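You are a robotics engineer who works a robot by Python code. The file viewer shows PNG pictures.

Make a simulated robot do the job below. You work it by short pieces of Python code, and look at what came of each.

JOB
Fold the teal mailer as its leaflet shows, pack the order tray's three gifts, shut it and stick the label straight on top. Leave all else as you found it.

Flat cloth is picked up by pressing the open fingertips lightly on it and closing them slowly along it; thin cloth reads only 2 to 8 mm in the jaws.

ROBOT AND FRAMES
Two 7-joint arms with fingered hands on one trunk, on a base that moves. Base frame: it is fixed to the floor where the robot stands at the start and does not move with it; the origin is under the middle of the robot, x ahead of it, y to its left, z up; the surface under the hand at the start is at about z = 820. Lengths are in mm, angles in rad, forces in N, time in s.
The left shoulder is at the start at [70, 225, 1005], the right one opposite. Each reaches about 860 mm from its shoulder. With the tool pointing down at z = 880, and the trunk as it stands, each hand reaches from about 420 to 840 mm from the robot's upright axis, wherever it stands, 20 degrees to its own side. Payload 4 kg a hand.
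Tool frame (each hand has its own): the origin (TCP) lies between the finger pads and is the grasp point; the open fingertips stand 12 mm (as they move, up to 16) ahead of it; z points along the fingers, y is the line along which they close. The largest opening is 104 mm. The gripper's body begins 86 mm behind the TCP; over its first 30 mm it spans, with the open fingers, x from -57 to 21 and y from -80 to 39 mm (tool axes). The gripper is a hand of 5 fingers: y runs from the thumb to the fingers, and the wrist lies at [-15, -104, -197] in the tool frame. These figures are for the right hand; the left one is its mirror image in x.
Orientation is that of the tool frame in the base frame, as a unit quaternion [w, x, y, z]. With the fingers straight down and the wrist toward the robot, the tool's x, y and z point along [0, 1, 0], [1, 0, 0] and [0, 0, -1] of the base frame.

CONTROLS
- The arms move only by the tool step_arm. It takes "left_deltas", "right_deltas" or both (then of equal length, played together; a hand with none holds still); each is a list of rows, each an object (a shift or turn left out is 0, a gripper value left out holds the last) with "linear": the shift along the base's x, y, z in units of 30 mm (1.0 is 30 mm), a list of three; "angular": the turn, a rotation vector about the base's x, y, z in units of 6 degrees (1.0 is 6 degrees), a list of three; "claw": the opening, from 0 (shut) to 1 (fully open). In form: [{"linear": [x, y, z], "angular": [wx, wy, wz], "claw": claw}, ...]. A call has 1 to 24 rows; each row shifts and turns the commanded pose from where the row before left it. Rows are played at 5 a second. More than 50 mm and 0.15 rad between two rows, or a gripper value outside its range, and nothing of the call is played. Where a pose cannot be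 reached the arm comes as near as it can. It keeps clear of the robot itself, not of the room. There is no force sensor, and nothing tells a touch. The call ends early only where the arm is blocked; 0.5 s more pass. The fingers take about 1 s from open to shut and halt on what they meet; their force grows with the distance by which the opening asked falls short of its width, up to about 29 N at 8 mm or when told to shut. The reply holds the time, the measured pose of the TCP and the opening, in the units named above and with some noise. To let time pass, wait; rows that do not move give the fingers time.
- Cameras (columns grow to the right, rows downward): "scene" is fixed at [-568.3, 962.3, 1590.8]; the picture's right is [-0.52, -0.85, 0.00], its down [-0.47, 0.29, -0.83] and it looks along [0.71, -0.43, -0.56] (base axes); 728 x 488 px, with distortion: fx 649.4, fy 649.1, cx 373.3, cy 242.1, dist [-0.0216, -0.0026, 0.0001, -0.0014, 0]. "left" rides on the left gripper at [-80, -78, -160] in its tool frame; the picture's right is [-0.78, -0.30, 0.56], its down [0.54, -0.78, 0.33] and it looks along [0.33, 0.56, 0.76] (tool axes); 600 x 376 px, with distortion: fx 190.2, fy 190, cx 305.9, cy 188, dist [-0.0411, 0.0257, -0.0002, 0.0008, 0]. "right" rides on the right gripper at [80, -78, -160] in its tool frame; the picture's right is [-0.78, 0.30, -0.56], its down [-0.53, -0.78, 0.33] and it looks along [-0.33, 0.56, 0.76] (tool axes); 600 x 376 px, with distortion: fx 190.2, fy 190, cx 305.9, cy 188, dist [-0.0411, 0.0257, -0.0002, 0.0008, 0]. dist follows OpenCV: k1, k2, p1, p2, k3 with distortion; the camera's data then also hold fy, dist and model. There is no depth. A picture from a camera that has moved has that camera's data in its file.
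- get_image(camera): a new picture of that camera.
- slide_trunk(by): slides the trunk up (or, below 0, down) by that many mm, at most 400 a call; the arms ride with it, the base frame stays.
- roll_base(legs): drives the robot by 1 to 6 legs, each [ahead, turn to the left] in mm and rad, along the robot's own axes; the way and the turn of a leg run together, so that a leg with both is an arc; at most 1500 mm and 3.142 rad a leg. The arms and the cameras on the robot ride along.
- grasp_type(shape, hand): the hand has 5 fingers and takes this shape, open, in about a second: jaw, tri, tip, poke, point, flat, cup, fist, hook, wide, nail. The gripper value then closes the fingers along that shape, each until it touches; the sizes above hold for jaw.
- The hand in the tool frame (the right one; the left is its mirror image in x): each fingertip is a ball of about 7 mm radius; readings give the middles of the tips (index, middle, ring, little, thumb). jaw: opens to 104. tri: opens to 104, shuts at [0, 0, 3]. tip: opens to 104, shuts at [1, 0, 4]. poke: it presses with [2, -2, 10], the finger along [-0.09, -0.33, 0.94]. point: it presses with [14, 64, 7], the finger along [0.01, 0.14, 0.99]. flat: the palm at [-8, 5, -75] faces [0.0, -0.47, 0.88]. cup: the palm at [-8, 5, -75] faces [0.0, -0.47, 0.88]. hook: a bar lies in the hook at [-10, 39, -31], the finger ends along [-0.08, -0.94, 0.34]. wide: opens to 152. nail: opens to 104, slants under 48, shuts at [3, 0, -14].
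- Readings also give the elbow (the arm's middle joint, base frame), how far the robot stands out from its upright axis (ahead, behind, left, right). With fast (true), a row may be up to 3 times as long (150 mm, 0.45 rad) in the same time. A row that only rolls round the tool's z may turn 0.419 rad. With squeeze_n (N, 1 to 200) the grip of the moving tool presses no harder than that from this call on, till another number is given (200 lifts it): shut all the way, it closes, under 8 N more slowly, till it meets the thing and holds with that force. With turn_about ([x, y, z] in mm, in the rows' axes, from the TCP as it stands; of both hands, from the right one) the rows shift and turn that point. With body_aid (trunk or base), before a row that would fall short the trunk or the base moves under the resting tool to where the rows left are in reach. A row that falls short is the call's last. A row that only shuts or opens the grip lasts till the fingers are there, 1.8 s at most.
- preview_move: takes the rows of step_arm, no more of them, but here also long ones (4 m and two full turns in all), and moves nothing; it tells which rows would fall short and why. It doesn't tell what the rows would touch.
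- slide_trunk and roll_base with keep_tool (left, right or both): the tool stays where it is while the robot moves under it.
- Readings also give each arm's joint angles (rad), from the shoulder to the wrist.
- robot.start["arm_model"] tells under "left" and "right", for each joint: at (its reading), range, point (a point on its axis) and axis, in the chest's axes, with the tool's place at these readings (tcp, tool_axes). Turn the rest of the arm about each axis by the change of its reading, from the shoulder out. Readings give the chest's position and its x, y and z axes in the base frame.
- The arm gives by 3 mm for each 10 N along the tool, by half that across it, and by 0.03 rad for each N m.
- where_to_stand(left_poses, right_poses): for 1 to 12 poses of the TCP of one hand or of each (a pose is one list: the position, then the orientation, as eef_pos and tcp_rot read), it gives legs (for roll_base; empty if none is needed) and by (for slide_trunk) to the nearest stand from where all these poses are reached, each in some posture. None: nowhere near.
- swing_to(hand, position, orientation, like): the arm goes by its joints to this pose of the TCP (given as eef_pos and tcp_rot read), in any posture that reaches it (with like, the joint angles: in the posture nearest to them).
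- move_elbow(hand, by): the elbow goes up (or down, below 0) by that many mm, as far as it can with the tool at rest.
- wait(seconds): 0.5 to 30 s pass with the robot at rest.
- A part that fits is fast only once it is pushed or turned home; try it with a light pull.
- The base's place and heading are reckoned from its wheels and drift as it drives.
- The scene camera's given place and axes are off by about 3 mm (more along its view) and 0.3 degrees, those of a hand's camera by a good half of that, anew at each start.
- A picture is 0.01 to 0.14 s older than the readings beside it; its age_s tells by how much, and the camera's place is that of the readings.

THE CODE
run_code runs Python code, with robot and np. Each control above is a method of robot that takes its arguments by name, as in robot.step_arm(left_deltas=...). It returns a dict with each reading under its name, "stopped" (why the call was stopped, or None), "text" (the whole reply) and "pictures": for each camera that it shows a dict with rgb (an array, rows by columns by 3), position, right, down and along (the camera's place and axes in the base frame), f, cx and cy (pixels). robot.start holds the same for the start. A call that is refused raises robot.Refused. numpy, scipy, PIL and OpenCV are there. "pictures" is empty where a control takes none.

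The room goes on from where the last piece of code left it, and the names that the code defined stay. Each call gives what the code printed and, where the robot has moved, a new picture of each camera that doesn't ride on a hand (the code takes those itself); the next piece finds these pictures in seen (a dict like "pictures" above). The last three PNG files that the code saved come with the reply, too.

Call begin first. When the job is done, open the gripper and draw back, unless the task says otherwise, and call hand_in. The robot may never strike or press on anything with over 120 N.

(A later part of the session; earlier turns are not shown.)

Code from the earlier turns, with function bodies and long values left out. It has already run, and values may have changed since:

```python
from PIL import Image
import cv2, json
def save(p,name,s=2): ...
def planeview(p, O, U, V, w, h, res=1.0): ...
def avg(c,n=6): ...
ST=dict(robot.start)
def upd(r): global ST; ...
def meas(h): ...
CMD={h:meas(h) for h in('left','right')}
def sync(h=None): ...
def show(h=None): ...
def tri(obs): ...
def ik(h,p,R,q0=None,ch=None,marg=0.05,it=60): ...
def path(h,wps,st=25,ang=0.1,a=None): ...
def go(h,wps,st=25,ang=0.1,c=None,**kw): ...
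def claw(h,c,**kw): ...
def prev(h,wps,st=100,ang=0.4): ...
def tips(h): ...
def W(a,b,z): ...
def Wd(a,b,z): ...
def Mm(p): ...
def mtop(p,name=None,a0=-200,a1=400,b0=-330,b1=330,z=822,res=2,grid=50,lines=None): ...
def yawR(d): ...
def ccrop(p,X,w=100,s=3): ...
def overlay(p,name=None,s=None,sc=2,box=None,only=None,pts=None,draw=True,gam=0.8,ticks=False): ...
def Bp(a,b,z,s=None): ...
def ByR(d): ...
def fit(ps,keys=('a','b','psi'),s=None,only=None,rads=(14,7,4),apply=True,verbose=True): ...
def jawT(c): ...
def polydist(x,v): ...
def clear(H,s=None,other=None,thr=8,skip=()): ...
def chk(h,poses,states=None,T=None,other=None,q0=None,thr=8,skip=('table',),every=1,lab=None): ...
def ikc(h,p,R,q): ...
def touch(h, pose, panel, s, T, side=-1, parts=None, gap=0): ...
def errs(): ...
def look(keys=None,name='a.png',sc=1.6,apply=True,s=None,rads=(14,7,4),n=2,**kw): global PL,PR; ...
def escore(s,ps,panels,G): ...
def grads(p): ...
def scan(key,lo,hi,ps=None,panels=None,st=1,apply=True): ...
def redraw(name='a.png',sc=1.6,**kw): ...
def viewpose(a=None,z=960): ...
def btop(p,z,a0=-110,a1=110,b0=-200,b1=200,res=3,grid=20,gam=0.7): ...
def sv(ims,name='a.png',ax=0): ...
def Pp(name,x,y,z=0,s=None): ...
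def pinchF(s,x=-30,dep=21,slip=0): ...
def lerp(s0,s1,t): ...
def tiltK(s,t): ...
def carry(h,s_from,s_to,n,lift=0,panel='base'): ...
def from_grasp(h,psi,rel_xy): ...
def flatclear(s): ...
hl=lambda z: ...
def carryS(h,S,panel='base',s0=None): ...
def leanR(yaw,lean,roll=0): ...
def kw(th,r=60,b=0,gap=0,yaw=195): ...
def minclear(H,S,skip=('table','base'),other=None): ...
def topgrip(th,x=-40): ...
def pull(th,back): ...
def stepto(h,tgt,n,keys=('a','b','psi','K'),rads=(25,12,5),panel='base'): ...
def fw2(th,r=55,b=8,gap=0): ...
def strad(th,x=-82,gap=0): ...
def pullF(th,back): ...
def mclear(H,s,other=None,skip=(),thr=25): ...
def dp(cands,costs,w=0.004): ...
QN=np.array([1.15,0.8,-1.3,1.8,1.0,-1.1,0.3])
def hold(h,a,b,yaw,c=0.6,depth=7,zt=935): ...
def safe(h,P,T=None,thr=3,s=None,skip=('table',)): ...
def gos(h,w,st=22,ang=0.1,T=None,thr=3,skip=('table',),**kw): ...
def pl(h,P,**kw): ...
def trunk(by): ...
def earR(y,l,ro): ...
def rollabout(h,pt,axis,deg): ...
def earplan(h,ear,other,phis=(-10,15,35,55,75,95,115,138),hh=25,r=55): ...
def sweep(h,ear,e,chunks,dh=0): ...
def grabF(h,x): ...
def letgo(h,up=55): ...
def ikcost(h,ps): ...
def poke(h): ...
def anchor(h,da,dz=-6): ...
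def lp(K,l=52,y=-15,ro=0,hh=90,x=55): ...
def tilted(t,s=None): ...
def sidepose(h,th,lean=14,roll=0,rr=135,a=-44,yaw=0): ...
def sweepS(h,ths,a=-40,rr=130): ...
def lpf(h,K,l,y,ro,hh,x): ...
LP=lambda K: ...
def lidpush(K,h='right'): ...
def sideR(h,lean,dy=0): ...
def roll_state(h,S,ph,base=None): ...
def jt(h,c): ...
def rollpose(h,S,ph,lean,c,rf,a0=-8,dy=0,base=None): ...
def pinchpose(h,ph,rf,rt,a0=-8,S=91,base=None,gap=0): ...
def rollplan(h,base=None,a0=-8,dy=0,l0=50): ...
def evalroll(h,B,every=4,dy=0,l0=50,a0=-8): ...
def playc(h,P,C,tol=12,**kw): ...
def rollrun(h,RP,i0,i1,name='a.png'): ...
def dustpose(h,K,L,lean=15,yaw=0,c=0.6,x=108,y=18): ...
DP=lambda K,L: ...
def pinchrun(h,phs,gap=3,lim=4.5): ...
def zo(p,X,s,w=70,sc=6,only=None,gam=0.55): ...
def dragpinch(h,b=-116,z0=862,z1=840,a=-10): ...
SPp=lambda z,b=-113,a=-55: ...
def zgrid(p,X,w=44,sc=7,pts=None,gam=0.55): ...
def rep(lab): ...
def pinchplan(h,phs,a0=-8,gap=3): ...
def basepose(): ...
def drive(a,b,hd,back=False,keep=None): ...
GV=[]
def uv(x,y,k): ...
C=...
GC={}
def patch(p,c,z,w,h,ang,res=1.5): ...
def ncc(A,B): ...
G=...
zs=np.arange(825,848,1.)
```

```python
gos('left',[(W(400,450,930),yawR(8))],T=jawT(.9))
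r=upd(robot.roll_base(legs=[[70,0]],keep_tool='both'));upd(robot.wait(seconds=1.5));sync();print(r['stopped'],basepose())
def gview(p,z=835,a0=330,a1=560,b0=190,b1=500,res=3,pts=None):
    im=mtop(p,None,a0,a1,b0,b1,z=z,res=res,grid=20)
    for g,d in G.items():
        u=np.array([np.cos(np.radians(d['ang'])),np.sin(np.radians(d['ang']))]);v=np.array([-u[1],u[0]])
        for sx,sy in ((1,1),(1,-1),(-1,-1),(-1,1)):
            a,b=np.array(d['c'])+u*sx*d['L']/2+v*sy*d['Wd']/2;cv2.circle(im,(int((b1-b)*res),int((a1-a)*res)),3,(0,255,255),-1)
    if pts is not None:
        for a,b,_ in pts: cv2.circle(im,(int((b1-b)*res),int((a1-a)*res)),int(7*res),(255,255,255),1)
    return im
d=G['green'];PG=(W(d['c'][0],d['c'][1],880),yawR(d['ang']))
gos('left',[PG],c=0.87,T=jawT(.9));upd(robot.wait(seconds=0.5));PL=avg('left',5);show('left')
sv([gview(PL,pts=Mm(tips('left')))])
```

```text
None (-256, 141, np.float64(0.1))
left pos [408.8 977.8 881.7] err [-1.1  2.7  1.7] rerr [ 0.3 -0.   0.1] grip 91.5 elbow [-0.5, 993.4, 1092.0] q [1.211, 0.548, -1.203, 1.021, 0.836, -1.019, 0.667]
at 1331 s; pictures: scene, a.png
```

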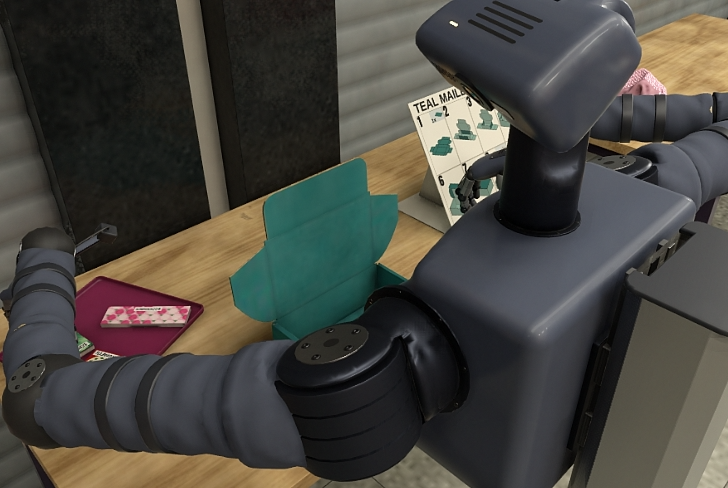

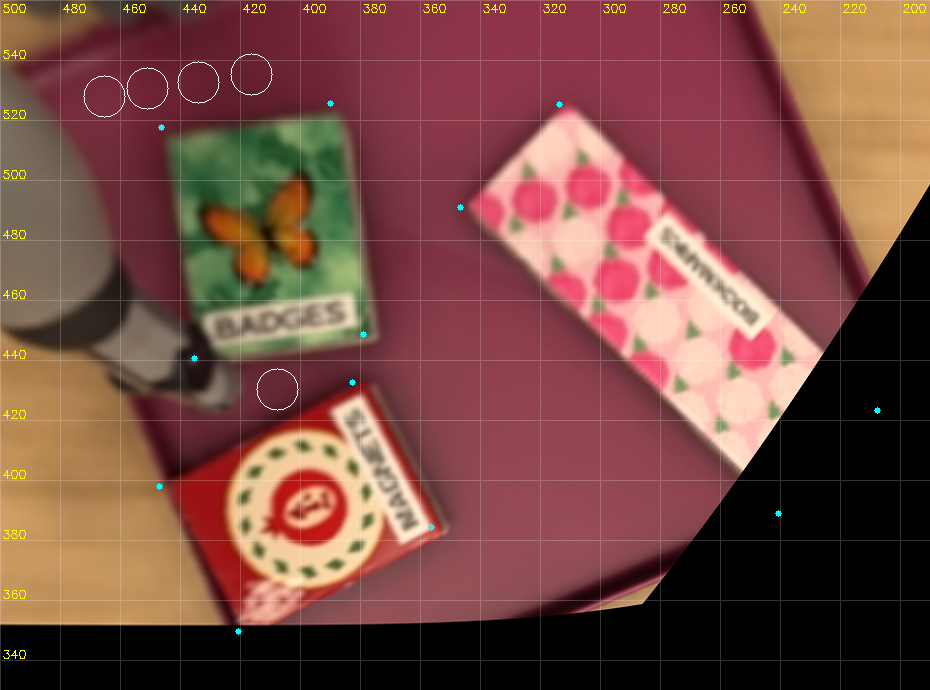

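```python
G['green'].update(c=(482,410),L=75);G['red'].update(c=(390.5,399));G['pink'].update(c=(455.5,274))
def pick(h,c,yaw,cw,sq=14,z0=841):
    k=0 if h=='left' else 1
    R=yawR(yaw);go(h,[(W(c[0],c[1],865),R)],st=15,c=cw,tol=9);upd(robot.wait(seconds=0.5))
    e=np.array(errs()[k]);c=np.array(c)-e[:2]*0.8;e0=e[2]
    for z in (z0,837,835,833,831):
        go(h,[(W(c[0],c[1],z-e0),R)],st=10,tol=9);e=errs()[k];print(z,e,Mm(tips(h))[[0,1,4]].round(1).tolist())
        if e[2]-e0>1.5: break
    zt=Mm(meas(h)[0])[2];go(h,[(W(c[0],c[1],zt+0.8-e0),R)],st=10,tol=9)
    claw(h,0,squeeze_n=sq,tol=9);upd(robot.wait(seconds=0.7));print('grip',ST[h+'_grip_width'],ST[h+'_fingertips'],errs()[k])
    p=CMD[h][0];go(h,[p+[0,0,8],p+[0,0,45]],st=9,tol=9);print('lifted',ST[h+'_grip_width']);return zt+0.8
zg=pick('left',(482.5,408),8,0.85)
PL=avg('left',3);save(PL,'a.png',2)
```

```text
841 [-0.6, 2.8, -0.8] [[534.5, 411.3, 837.2], [532.1, 428.1, 838.5], [431.7, 402.5, 839.8]]
837 [-0.6, 2.3, 0.3] [[534.5, 410.8, 834.3], [532.1, 427.6, 835.6], [431.7, 402.0, 836.9]]
grip 57.4 [[-4.6, 37.6, 3.9], [11.0, 39.4, 4.2], [27.9, 33.3, -0.6], [41.8, 35.6, -11.5], [-0.4, -33.6, 3.3]] [-0.8, 1.6, 3.3]
lifted 55.7
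at 1339 s; pictures: scene, a.png
```

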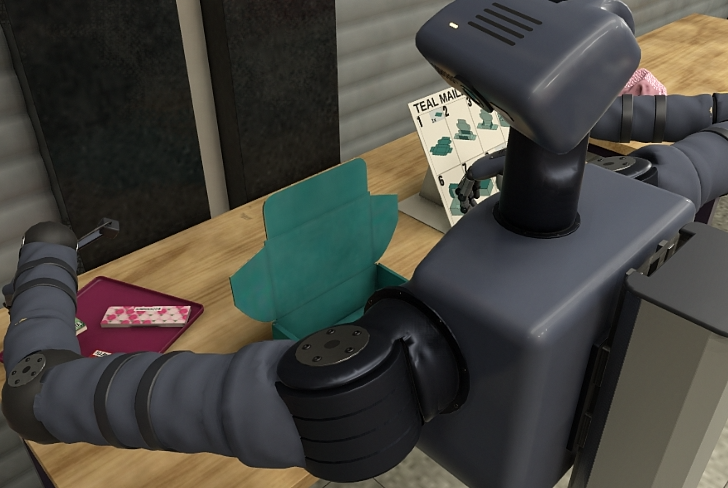

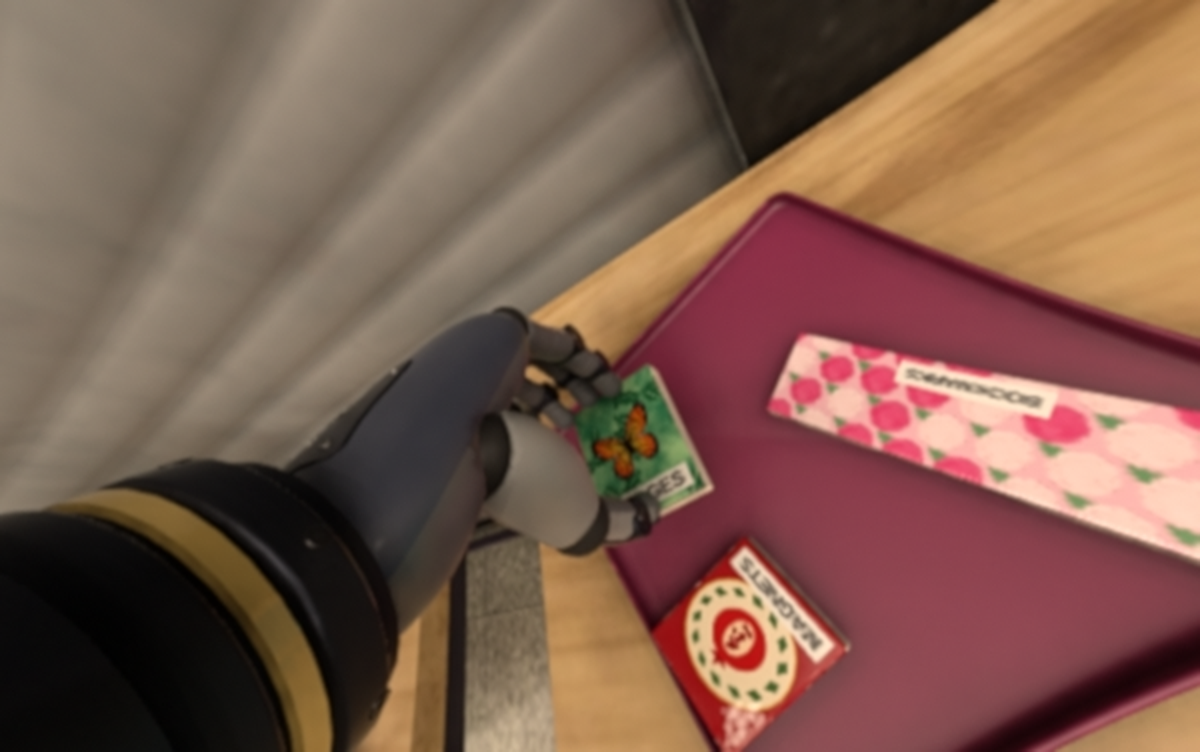

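```python
upd(robot.wait(seconds=1));print(ST['left_grip_width'],ST['left_fingertips'])
PL=avg('left',4);PS=avg('scene',4)
sv([gview(PL,pts=Mm(tips('left')))],'a.png');sv([zo(PL,tips('left')[[0,4]].mean(0),None,w=70,sc=6,gam=0.8)],'b.png')
```

```text
55.7 [[-6.3, 38.2, 4.1], [11.2, 40.1, 4.5], [27.9, 33.3, -0.6], [41.8, 35.5, -12.7], [0.6, -32.2, 3.3]]
at 1340 s; pictures: scene, a.png, b.png
```

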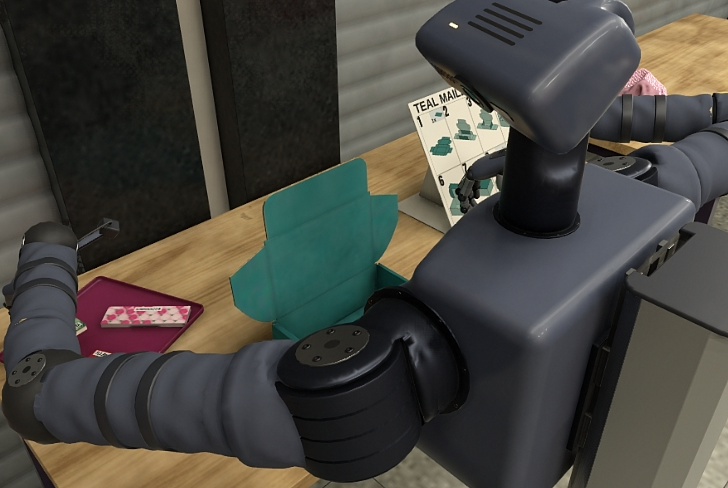

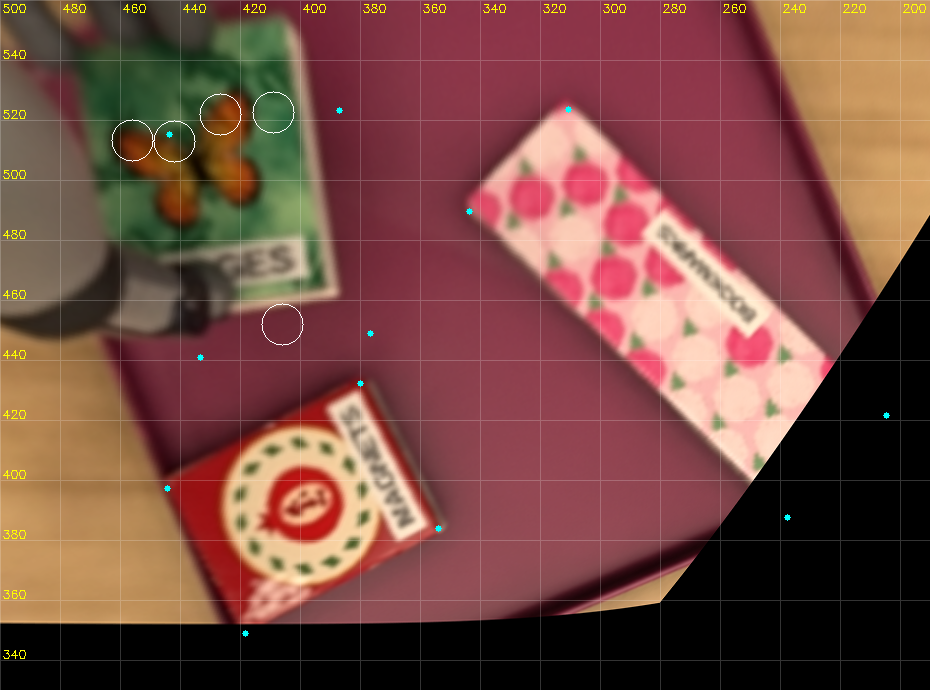

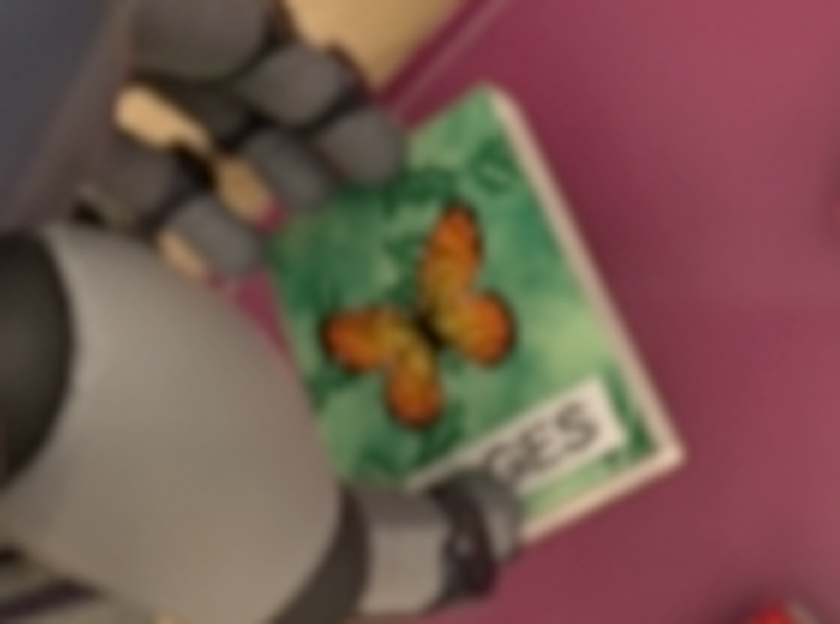

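```python
print(Mm(tips('left')).round(1))
sv([gview(PL,z=z,a0=420,a1=550,b0=350,b1=470,res=4,pts=Mm(tips('left'))) for z in (872,880)],ax=1)
sv([ccrop(PS,W(483,410,870),w=60,s=6)],'b.png')
```

```text
[[522.5 408.8 882.7]
 [521.9 426.4 882.4]
 [512.8 442.  887.6]
 [513.  456.  899.8]
 [451.8 405.7 883.5]]
at 1340 s; pictures: a.png, b.png
```

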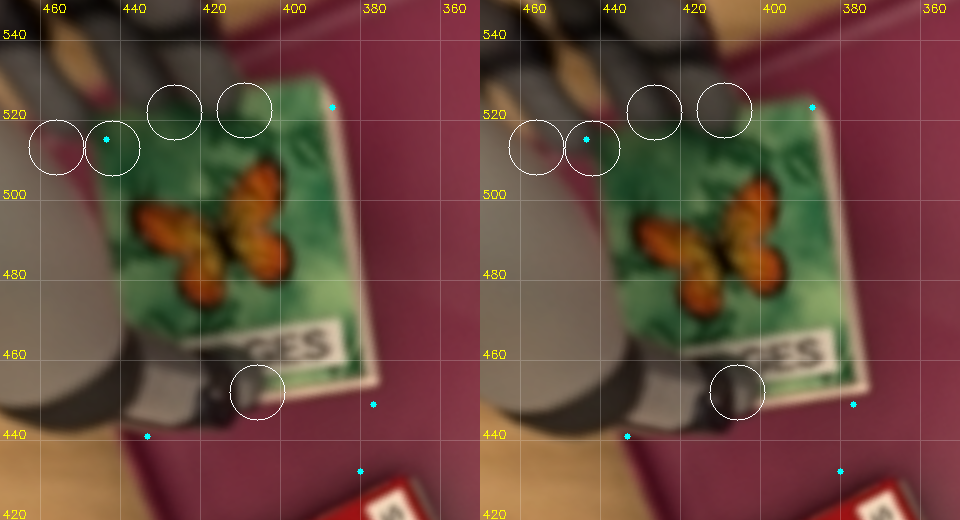

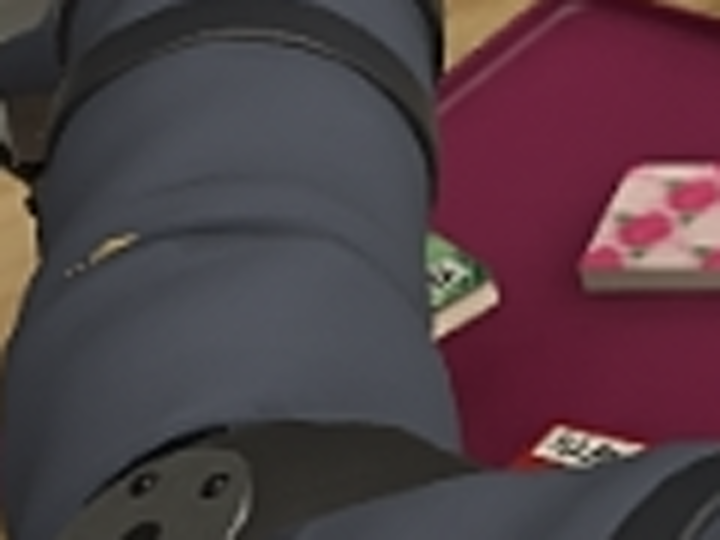

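```python
claw('left',0,squeeze_n=6,tol=9);upd(robot.wait(seconds=1));print(ST['left_grip_width'],ST['left_fingertips'])
PR=avg('right',3)
s=fit([PR],keys=('a','b','psi','K'),rads=(25,12,5),apply=True)
Image.fromarray(overlay(PR,sc=1.6)).save('a.png')
Rp=ByR(-90)
w=[W(440,400,950),(W(230,390,960),yawR(-10)),(W(130,300,960),yawR(-45)),(Bp(-12,40,960),Rp),Bp(-12,40,850)]
safe('left',path('left',w,25),T=jawT(.75),thr=5)
print(prev('left',w)['text'][:200]);show()
```

```text
56.9 [[-4.5, 37.1, 4.8], [11.2, 39.5, 4.5], [27.9, 33.3, -0.6], [41.8, 35.5, -12.7], [-0.2, -32.2, 2.6]]
fit {'a': (131.5, 0.1), 'b': (48.9, 0.2), 'psi': (-0.3, 0.1), 'K': (86.5, 0.2)} n [212] med 0.37
every row is in reach
left fingertips at the last pose, as now bent (base frame): [[129.0, 544.0, 845.0], [145.0, 545.0, 846.0], [161.0, 555.0, 850.0], [175.0, 555.0, 863.0], [119.0, 613.0, 847.0]]
every row is in reach
left fingertips at the last pose, as now bent (base frame): [[129.0, 544.0, 845.0], [145.0, 545.0, 846.0], [161.0, 555.0, 850.0], [175.0, 555.0, 863.0], [119.0, 613.0, 847.0]]
left pos [411.3 972.5 886.8] err [-0.1  2.4 -0.3] rerr [0.3 0.1 0.1] grip 56.9 elbow [1.3, 994.0, 1092.9] q [1.232, 0.543, -1.22, 1.025, 0.845, -1.031, 0.679]
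right pos [167.7 271.2 988.1] err [ 0.  -0.1  0. ] rerr [0. 0. 0.] grip 40.3 elbow [-155.3, 11.2, 1224.6] q [1.229, 1.95, -1.299, 2.428, 1.496, -0.808, 0.204]
at 1341 s; pictures: scene, a.png
```

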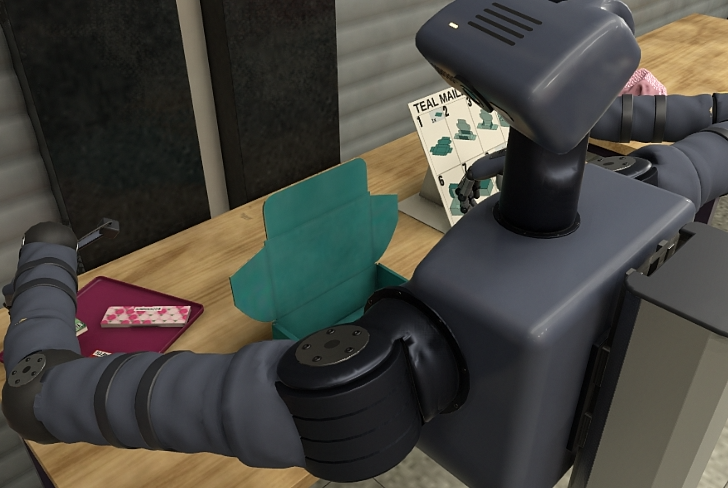

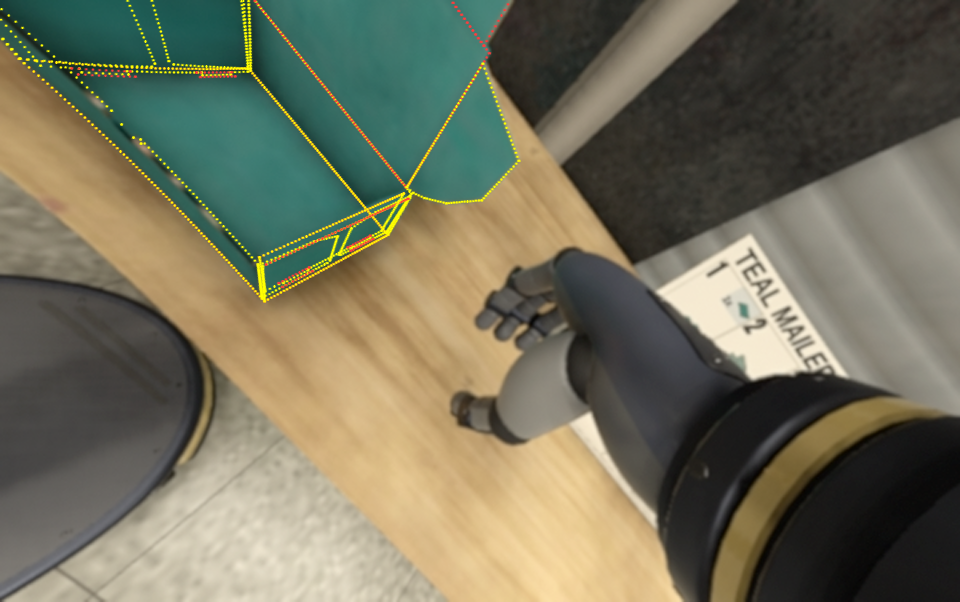

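```python
claw('left',0,squeeze_n=12,tol=9)
go('left',w[:-1],st=16,ang=0.07,tol=9);print(ST['left_grip_width'])
look(('a','b','psi','K'),sc=1.3,name='b.png')
gos('left',[Bp(-12,40,862)],st=14,T=jawT(.7));print(ST['left_grip_width'],errs())
look(None,sc=1.5,draw=False)
```

```text
55.6
fit {'a': (131.7, 0.1), 'b': (49.1, 0.1), 'psi': (-0.4, 0.1), 'K': (87.0, 0.1)} n [314, 214] med 0.41
55.6 [[-3.3, 1.6, -0.5], [-0.0, -0.2, 0.0]]
at 1354 s; pictures: scene, b.png, a.png
```

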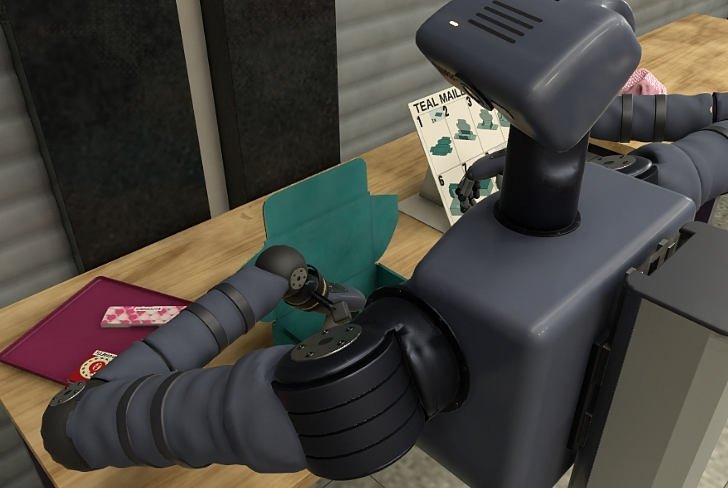

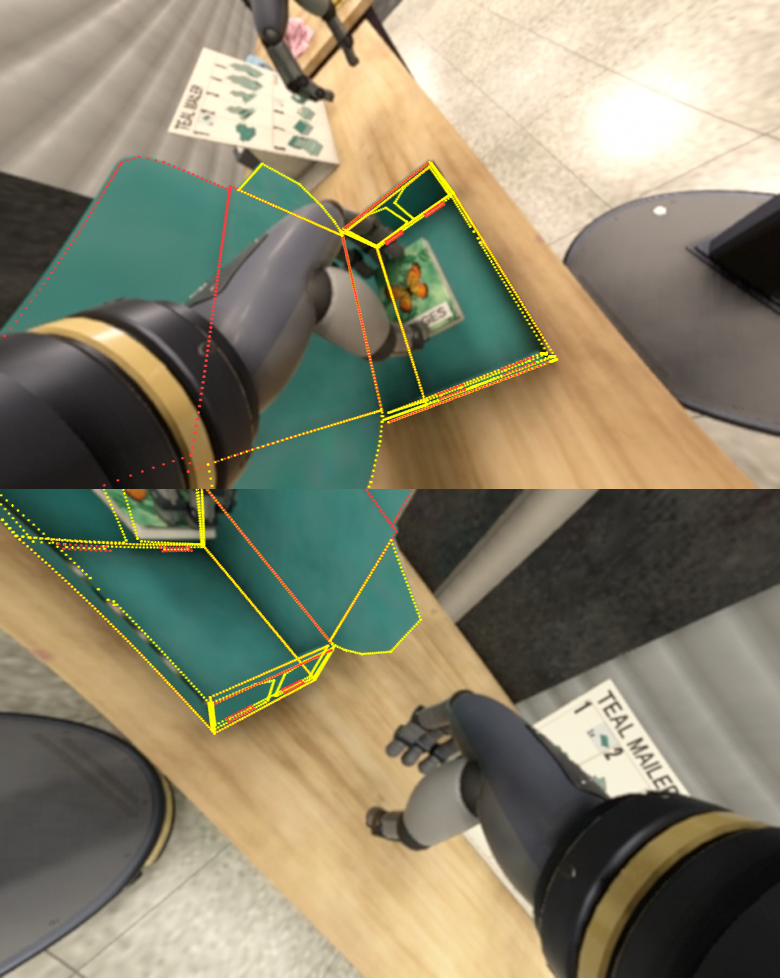

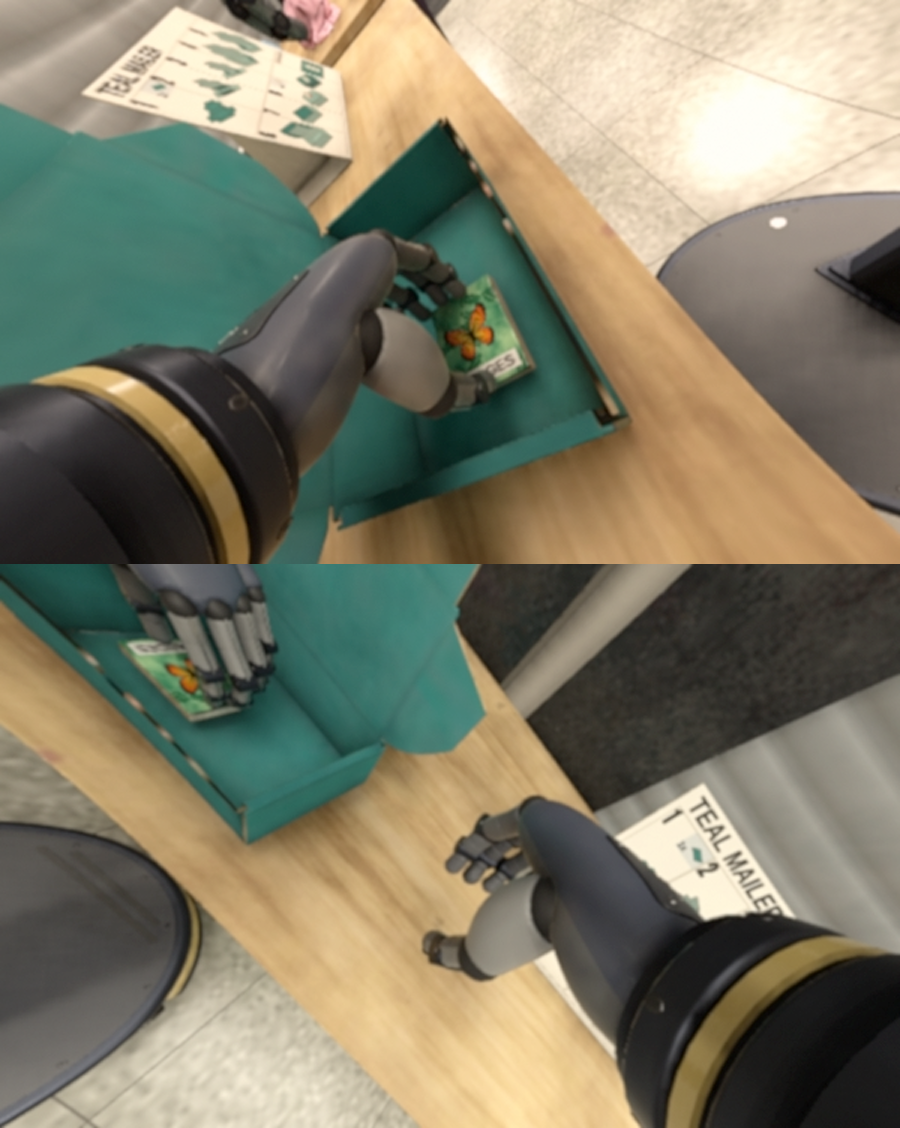

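```python
def place(h,a,b,R,zs,cw,zup=950):
    k=0 if h=='left' else 1;e0=errs()[k][2]
    for z in zs:
        go(h,[(Bp(a,b,z),R)],st=8,tol=9);e=errs()[k];print(z,e,ST[h+'_grip_width'])
        if e[2]-e0>2.2: break
    claw(h,cw,squeeze_n=200,tol=12);upd(robot.wait(seconds=0.7));print(ST[h+'_grip_width'])
    go(h,[(Bp(a,b,z+20),R),Bp(a,b,zup)],st=15,tol=9)
place('left',-10,40,Rp,(850,844,841,839),0.84)
look(('a','b','psi','K'),sc=1.5,draw=False)
```

```text
850 [-2.4, 1.2, 0.9] 55.6
844 [-2.7, 1.2, 1.4] 55.6
841 [-2.9, 1.5, 4.0] 55.5
87.3
fit {'a': (131.5, 0.1), 'b': (49.3, 0.1), 'psi': (-0.4, 0.1), 'K': (86.9, 0.1)} n [316, 213] med 0.37
at 1359 s; pictures: scene, a.png
```

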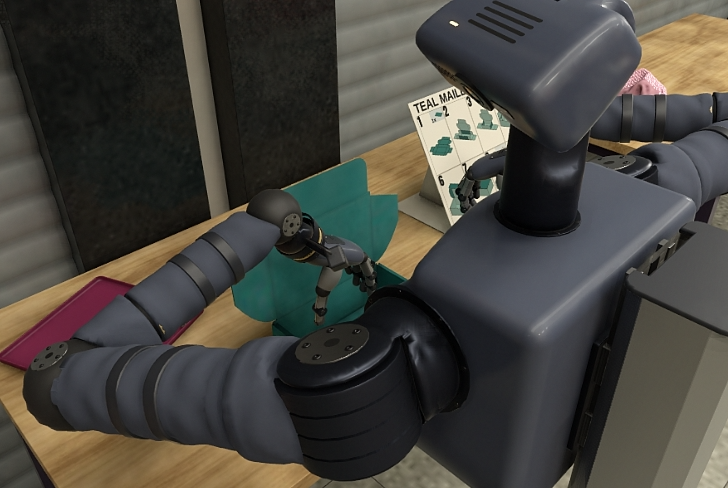

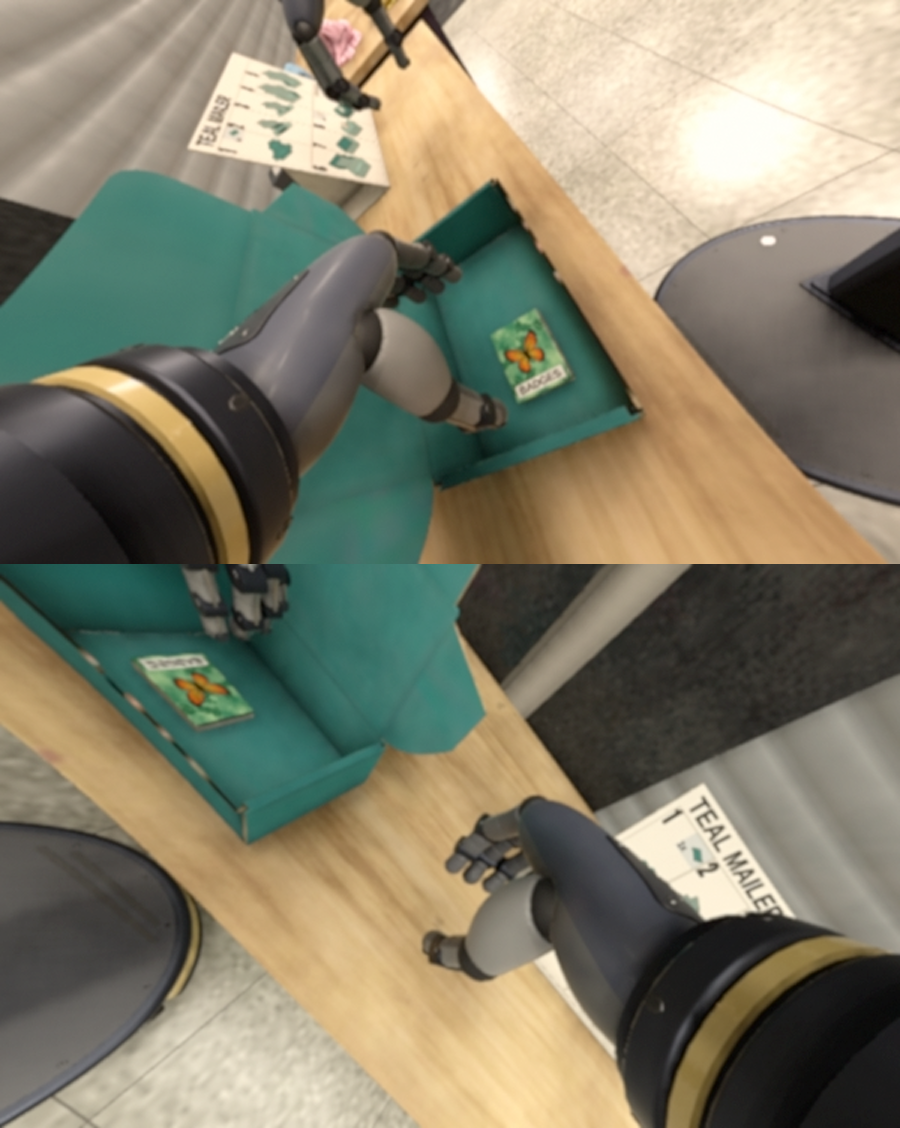

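```python
sv([btop(PL,834,-80,80,-120,120),btop(PR,834,-80,80,-120,120)],'b.png',ax=1)
d=G['red'];u=np.array([np.cos(np.radians(118.4)),np.sin(np.radians(118.4))]);cr=np.array(d['c'])-8*u
gos('left',[(W(130,300,960),yawR(-45)),(W(230,390,960),yawR(-5)),(W(cr[0],cr[1],900),yawR(28.4)),W(cr[0],cr[1],875)],c=0.68,T=jawT(.85))
upd(robot.wait(seconds=0.5));PL=avg('left',4);sv([gview(PL,a0=320,a1=540,pts=Mm(tips('left')))]);print(errs())
```

```text
[[-1.5, 0.8, 0.8], [-0.7, 0.7, -0.2]]
at 1366 s; pictures: scene, b.png, a.png
```

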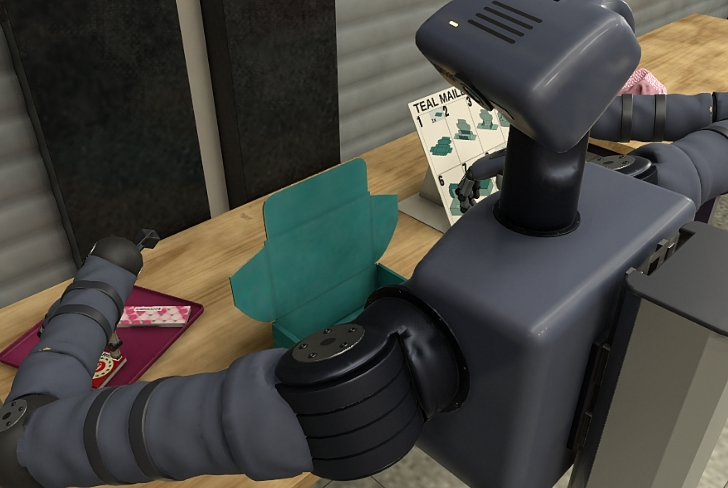

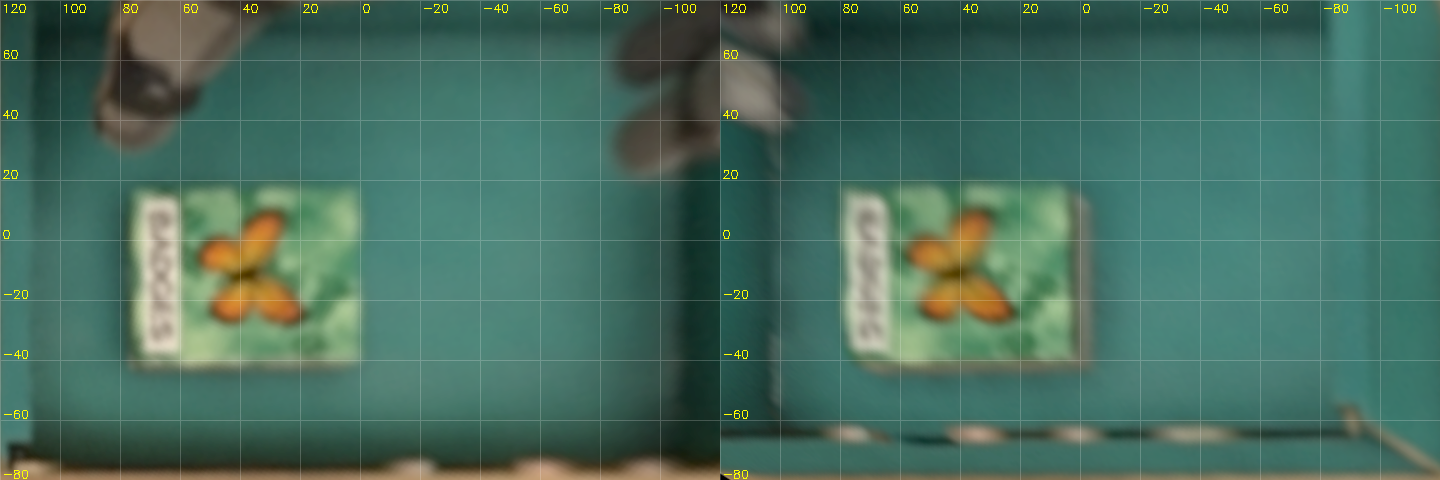

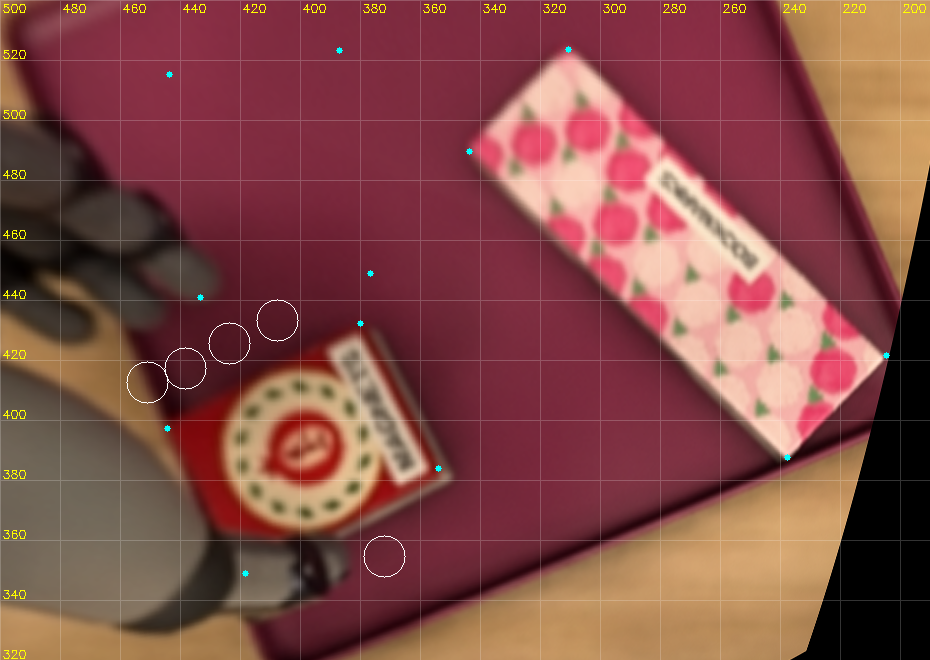

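```python
def pick(h,c,yaw,cw,sq=12):
    k=0 if h=='left' else 1
    R=yawR(yaw);go(h,[(W(c[0],c[1],850),R)],st=15,c=cw,tol=9);upd(robot.wait(seconds=0.5))
    e=np.array(errs()[k]);c=np.array(c)-e[:2]*0.8;e0=e[2]
    for z in (840,836,834,832):
        go(h,[(W(c[0],c[1],z-e0),R)],st=10,tol=9);e=errs()[k];print(z,e,Mm(tips(h))[[0,1,4]].round(1).tolist())
        if e[2]-e0>2.5: break
    zt=Mm(meas(h)[0])[2];go(h,[(W(c[0],c[1],zt+0.5-e0),R)],st=10,tol=9)
    claw(h,0,squeeze_n=sq,tol=9);upd(robot.wait(seconds=0.7));print('grip',ST[h+'_grip_width'],ST[h+'_fingertips'],errs()[k],Mm(meas(h)[0]))
    p=CMD[h][0];go(h,[p+[0,0,8],p+[0,0,45]],st=9,tol=9);print('lifted',ST[h+'_grip_width']);return zt+0.5
zg=pick('left',cr+[1,0],28.4,0.68)
PL=avg('left',3);save(PL,'a.png',2)
```

```text
840 [-1.1, 0.3, 0.2] [[435.2, 406.4, 834.1], [427.7, 422.3, 835.1], [356.6, 370.8, 835.2]]
836 [-0.7, 0.8, 2.2] [[435.5, 406.9, 832.1], [426.7, 422.0, 833.3], [356.9, 371.3, 833.2]]
834 [-1.0, 0.9, 3.8] [[435.3, 406.9, 831.9], [427.6, 422.3, 832.2], [356.6, 371.5, 832.6]]
832 [-0.8, 0.8, 5.7] [[435.5, 406.8, 831.8], [426.3, 421.6, 831.5], [356.8, 371.4, 832.5]]
grip 54.1 [[-6.5, 33.2, 4.5], [11.2, 34.0, 4.2], [27.3, 34.6, -0.3], [42.9, 29.4, -12.2], [0.6, -36.5, 3.3]] [-0.9, 1.5, 2.1] [395.04939134 392.78178951 836.3       ]
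lifted 51.3
at 1373 s; pictures: scene, a.png
```

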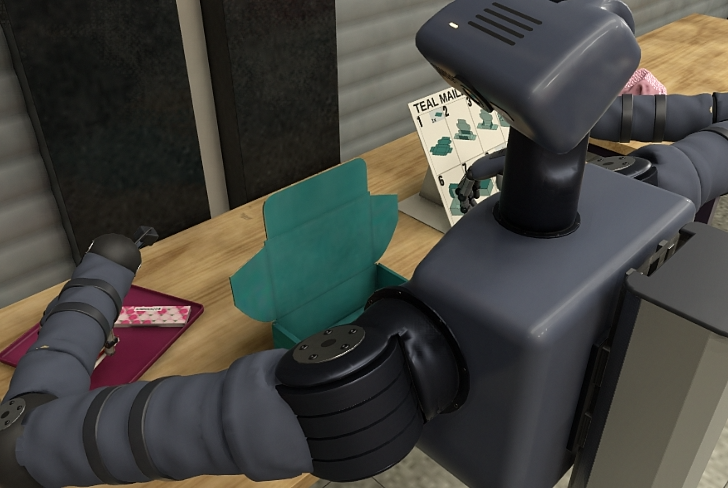

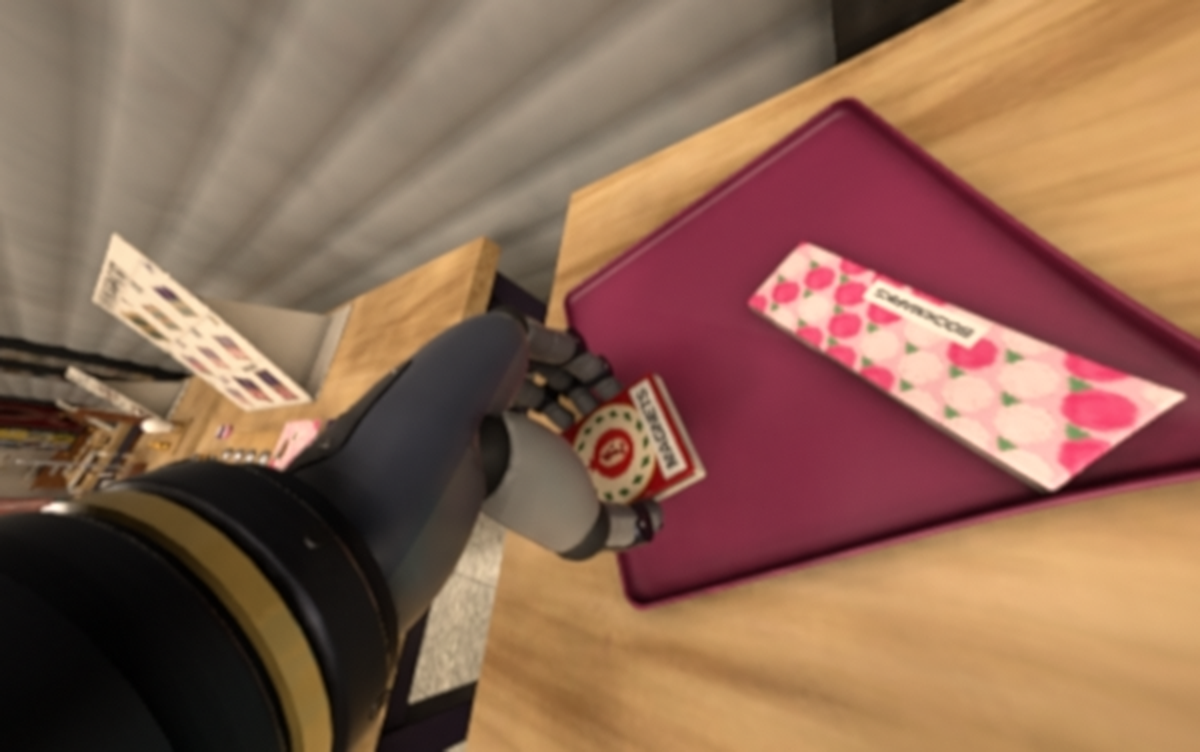

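```python
Rp=ByR(-3)
w=[W(380,400,950),(W(200,370,950),yawR(0)),(W(110,250,945),yawR(-12)),(Bp(-10,-50,945),Rp),Bp(-10,-50,852)]
t=prev('left',w)['text'];print(t[:400])
safe('left',path('left',w,25),T=jawT(.65),thr=3)
```

```text
left hand would fall short: row 5, 6 (row 5: joint 4 at its end (1 is at the shoulder); short by 48.0 mm and 0.07 rad; another posture of the arm reaches the last pose; with body_aid the robot looks for a place from which the rows are in reach)
left fingertips at the last pose, as now bent (base frame): [[181.0, 492.0, 848.0], [178.0, 509.0, 848.0], [175.0, 526.0, 852.0], [169.0, 540.0, 864.0], [113.0, 487.0, 849.0]]
left hand would fall short: row 5, 6 (row 5: joint 4 at its end (1 is at the shoulder); short by 48.0 mm and 0.07 rad; another posture of the arm reaches the last pose; with body_aid the robot looks for a place from which the rows are in reach)
left fingertips at the last pose, as now bent (base frame): [[181.0, 492.0, 848.0], [178.0, 509.0, 848.0], [175.0, 526.0, 852.0], [169.0, 540.0, 864.0], [1
UNSAFE 33 [(14, 8, {}), (15, 16, {}), (16, 22, {}), (17, 28, {}), (18, 19, {}), (19, 9, {})]
Traceback (most recent call last):
  File "code190", line 4, in <module>
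    safe('left',path('left',w,25),T=jawT(.65),thr=3)
    ~~~~^^^^^^^^^^^^^^^^^^^^^^^^^^^^^^^^^^^^^^^^^^^^
  File "code84", line 12, in safe
    if bad: print('UNSAFE',len(P),bad[:6]);raise Stop()
                                           ^^^^^^^^^^^^
Stop
at 1373 s; pictures: scene
```

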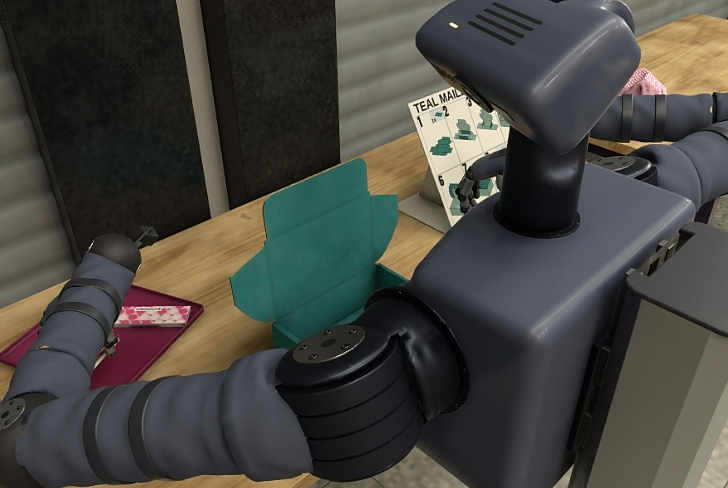

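```python
go('left',[W(380,400,950)],st=15,tol=9)
r=upd(robot.roll_base(legs=[[-90,0]],keep_tool='right'));upd(robot.wait(seconds=1.5));sync();print(r['stopped'],basepose(),ST['left_grip_width'])
PR=avg('right',3);fit([PR],keys=('a','b','psi','K'),rads=(25,12,5),apply=True)
w=[(W(200,370,950),yawR(-5)),(W(110,250,945),yawR(-25)),(Bp(-10,-50,945),ByR(-3))]
t=prev('left',w+[Bp(-10,-50,840)])['text'];print(t[:300])
gos('left',w,st=18,ang=0.08,T=jawT(.65))
look(('a','b','psi','K'),sc=1.3,name='b.png')
gos('left',[Bp(-10,-50,855)],st=14,T=jawT(.68));print(ST['left_grip_width'],errs())
look(None,sc=1.5,draw=False)
```

```text
None (-348, 136, np.float64(0.1)) 51.1
fit {'a': (131.1, 0.1), 'b': (48.1, 0.2), 'psi': (-0.3, 0.1), 'K': (86.6, 0.2)} n [210] med 0.19
every row is in reach
left fingertips at the last pose, as now bent (base frame): [[180.0, 489.0, 836.0], [178.0, 505.0, 836.0], [175.0, 522.0, 840.0], [169.0, 537.0, 852.0], [113.0, 484.0, 837.0]]
every row is in reach
left fingertips at the last pose, as now bent (base frame): [[180.0, 489.0, 836.0], [178.0, 505.0, 836.0], [175.0, 522.0, 840.0], [169.0, 537.0, 852.0], [113.0, 484.0, 837.0]]
fit {'a': (131.8, 0.2), 'b': (46.9, 0.1), 'psi': (-0.5, 0.1), 'K': (86.5, 0.1)} n [349, 211] med 0.86
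51.1 [[-2.7, -1.4, -1.3], [-0.9, -1.4, 0.6]]
at 1387 s; pictures: scene, b.png, a.png
```

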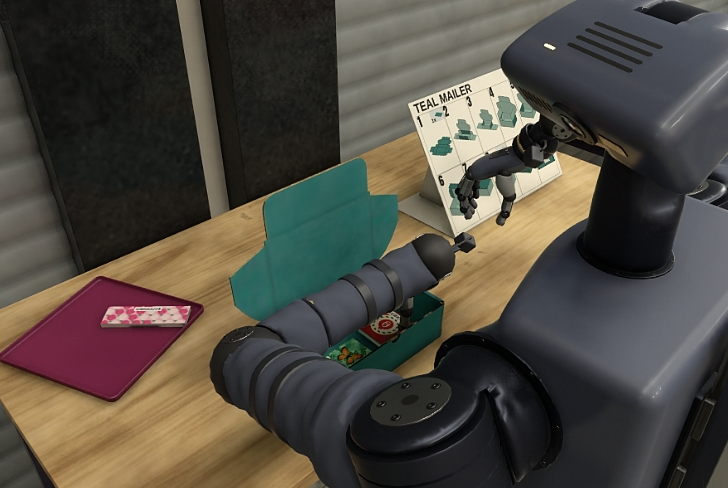

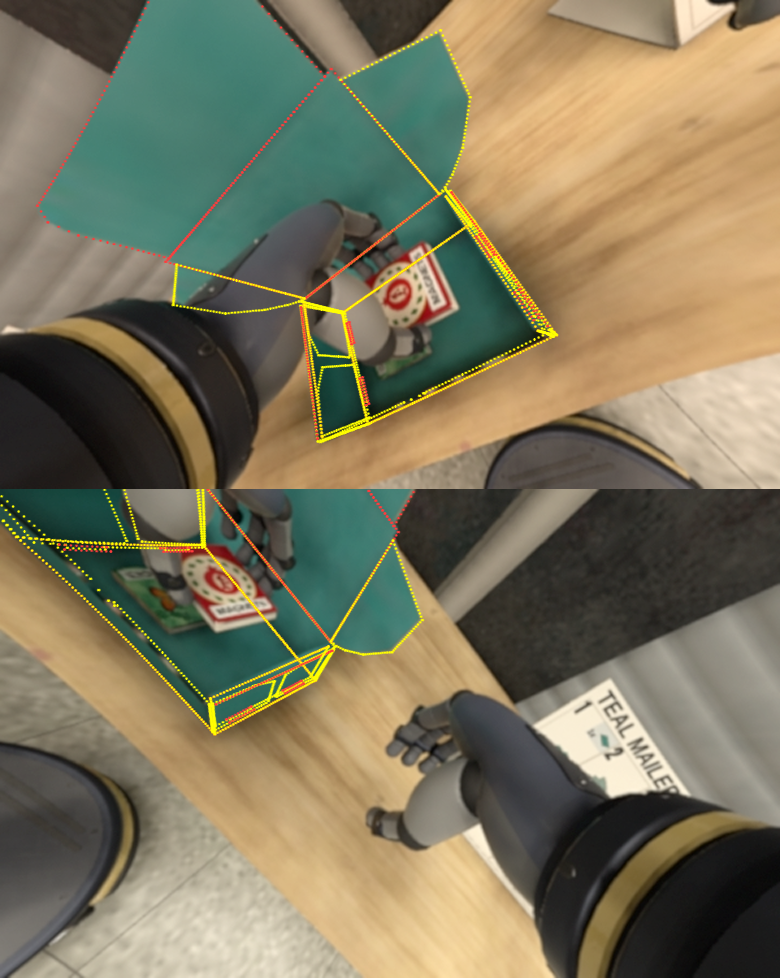

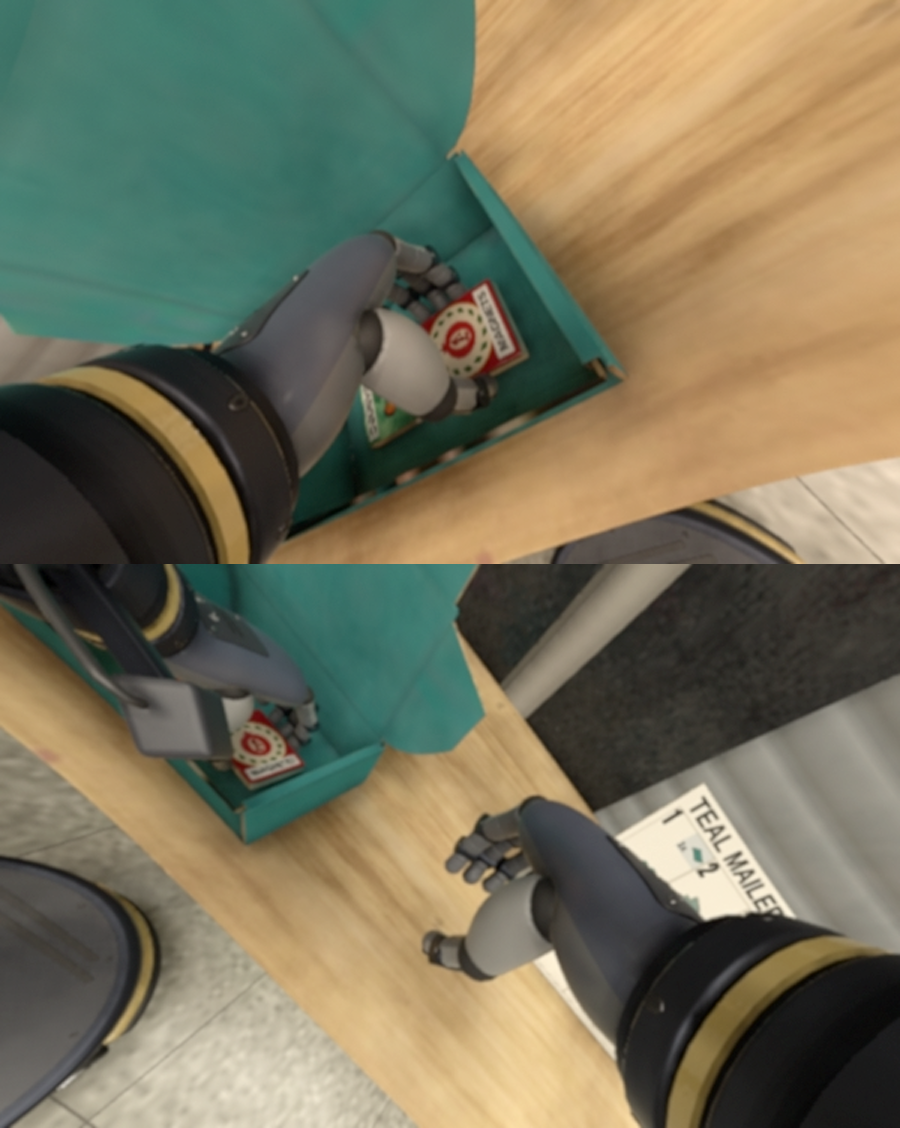

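```python
place('left',-8,-50,ByR(-3),(845,840,837,835,833),0.66,zup=945)
look(('a','b','psi','K'),sc=1.2,draw=False,name='b.png')
sv([btop(PL,834,-80,80,-120,120),btop(PR,834,-80,80,-120,120)],'a.png',ax=1)
```

```text
845 [-2.6, -1.5, -1.0] 51.1
840 [-2.1, -0.9, -0.2] 51.1
837 [-1.4, -0.6, -0.8] 51.1
835 [-2.2, -0.8, -0.2] 51.1
833 [-2.3, -0.8, 1.5] 51.1
57.7
fit {'a': (132.6, 0.2), 'b': (47.3, 0.1), 'psi': (-0.5, 0.1), 'K': (86.7, 0.1)} n [356, 213] med 0.94
at 1396 s; pictures: scene, b.png, a.png
```

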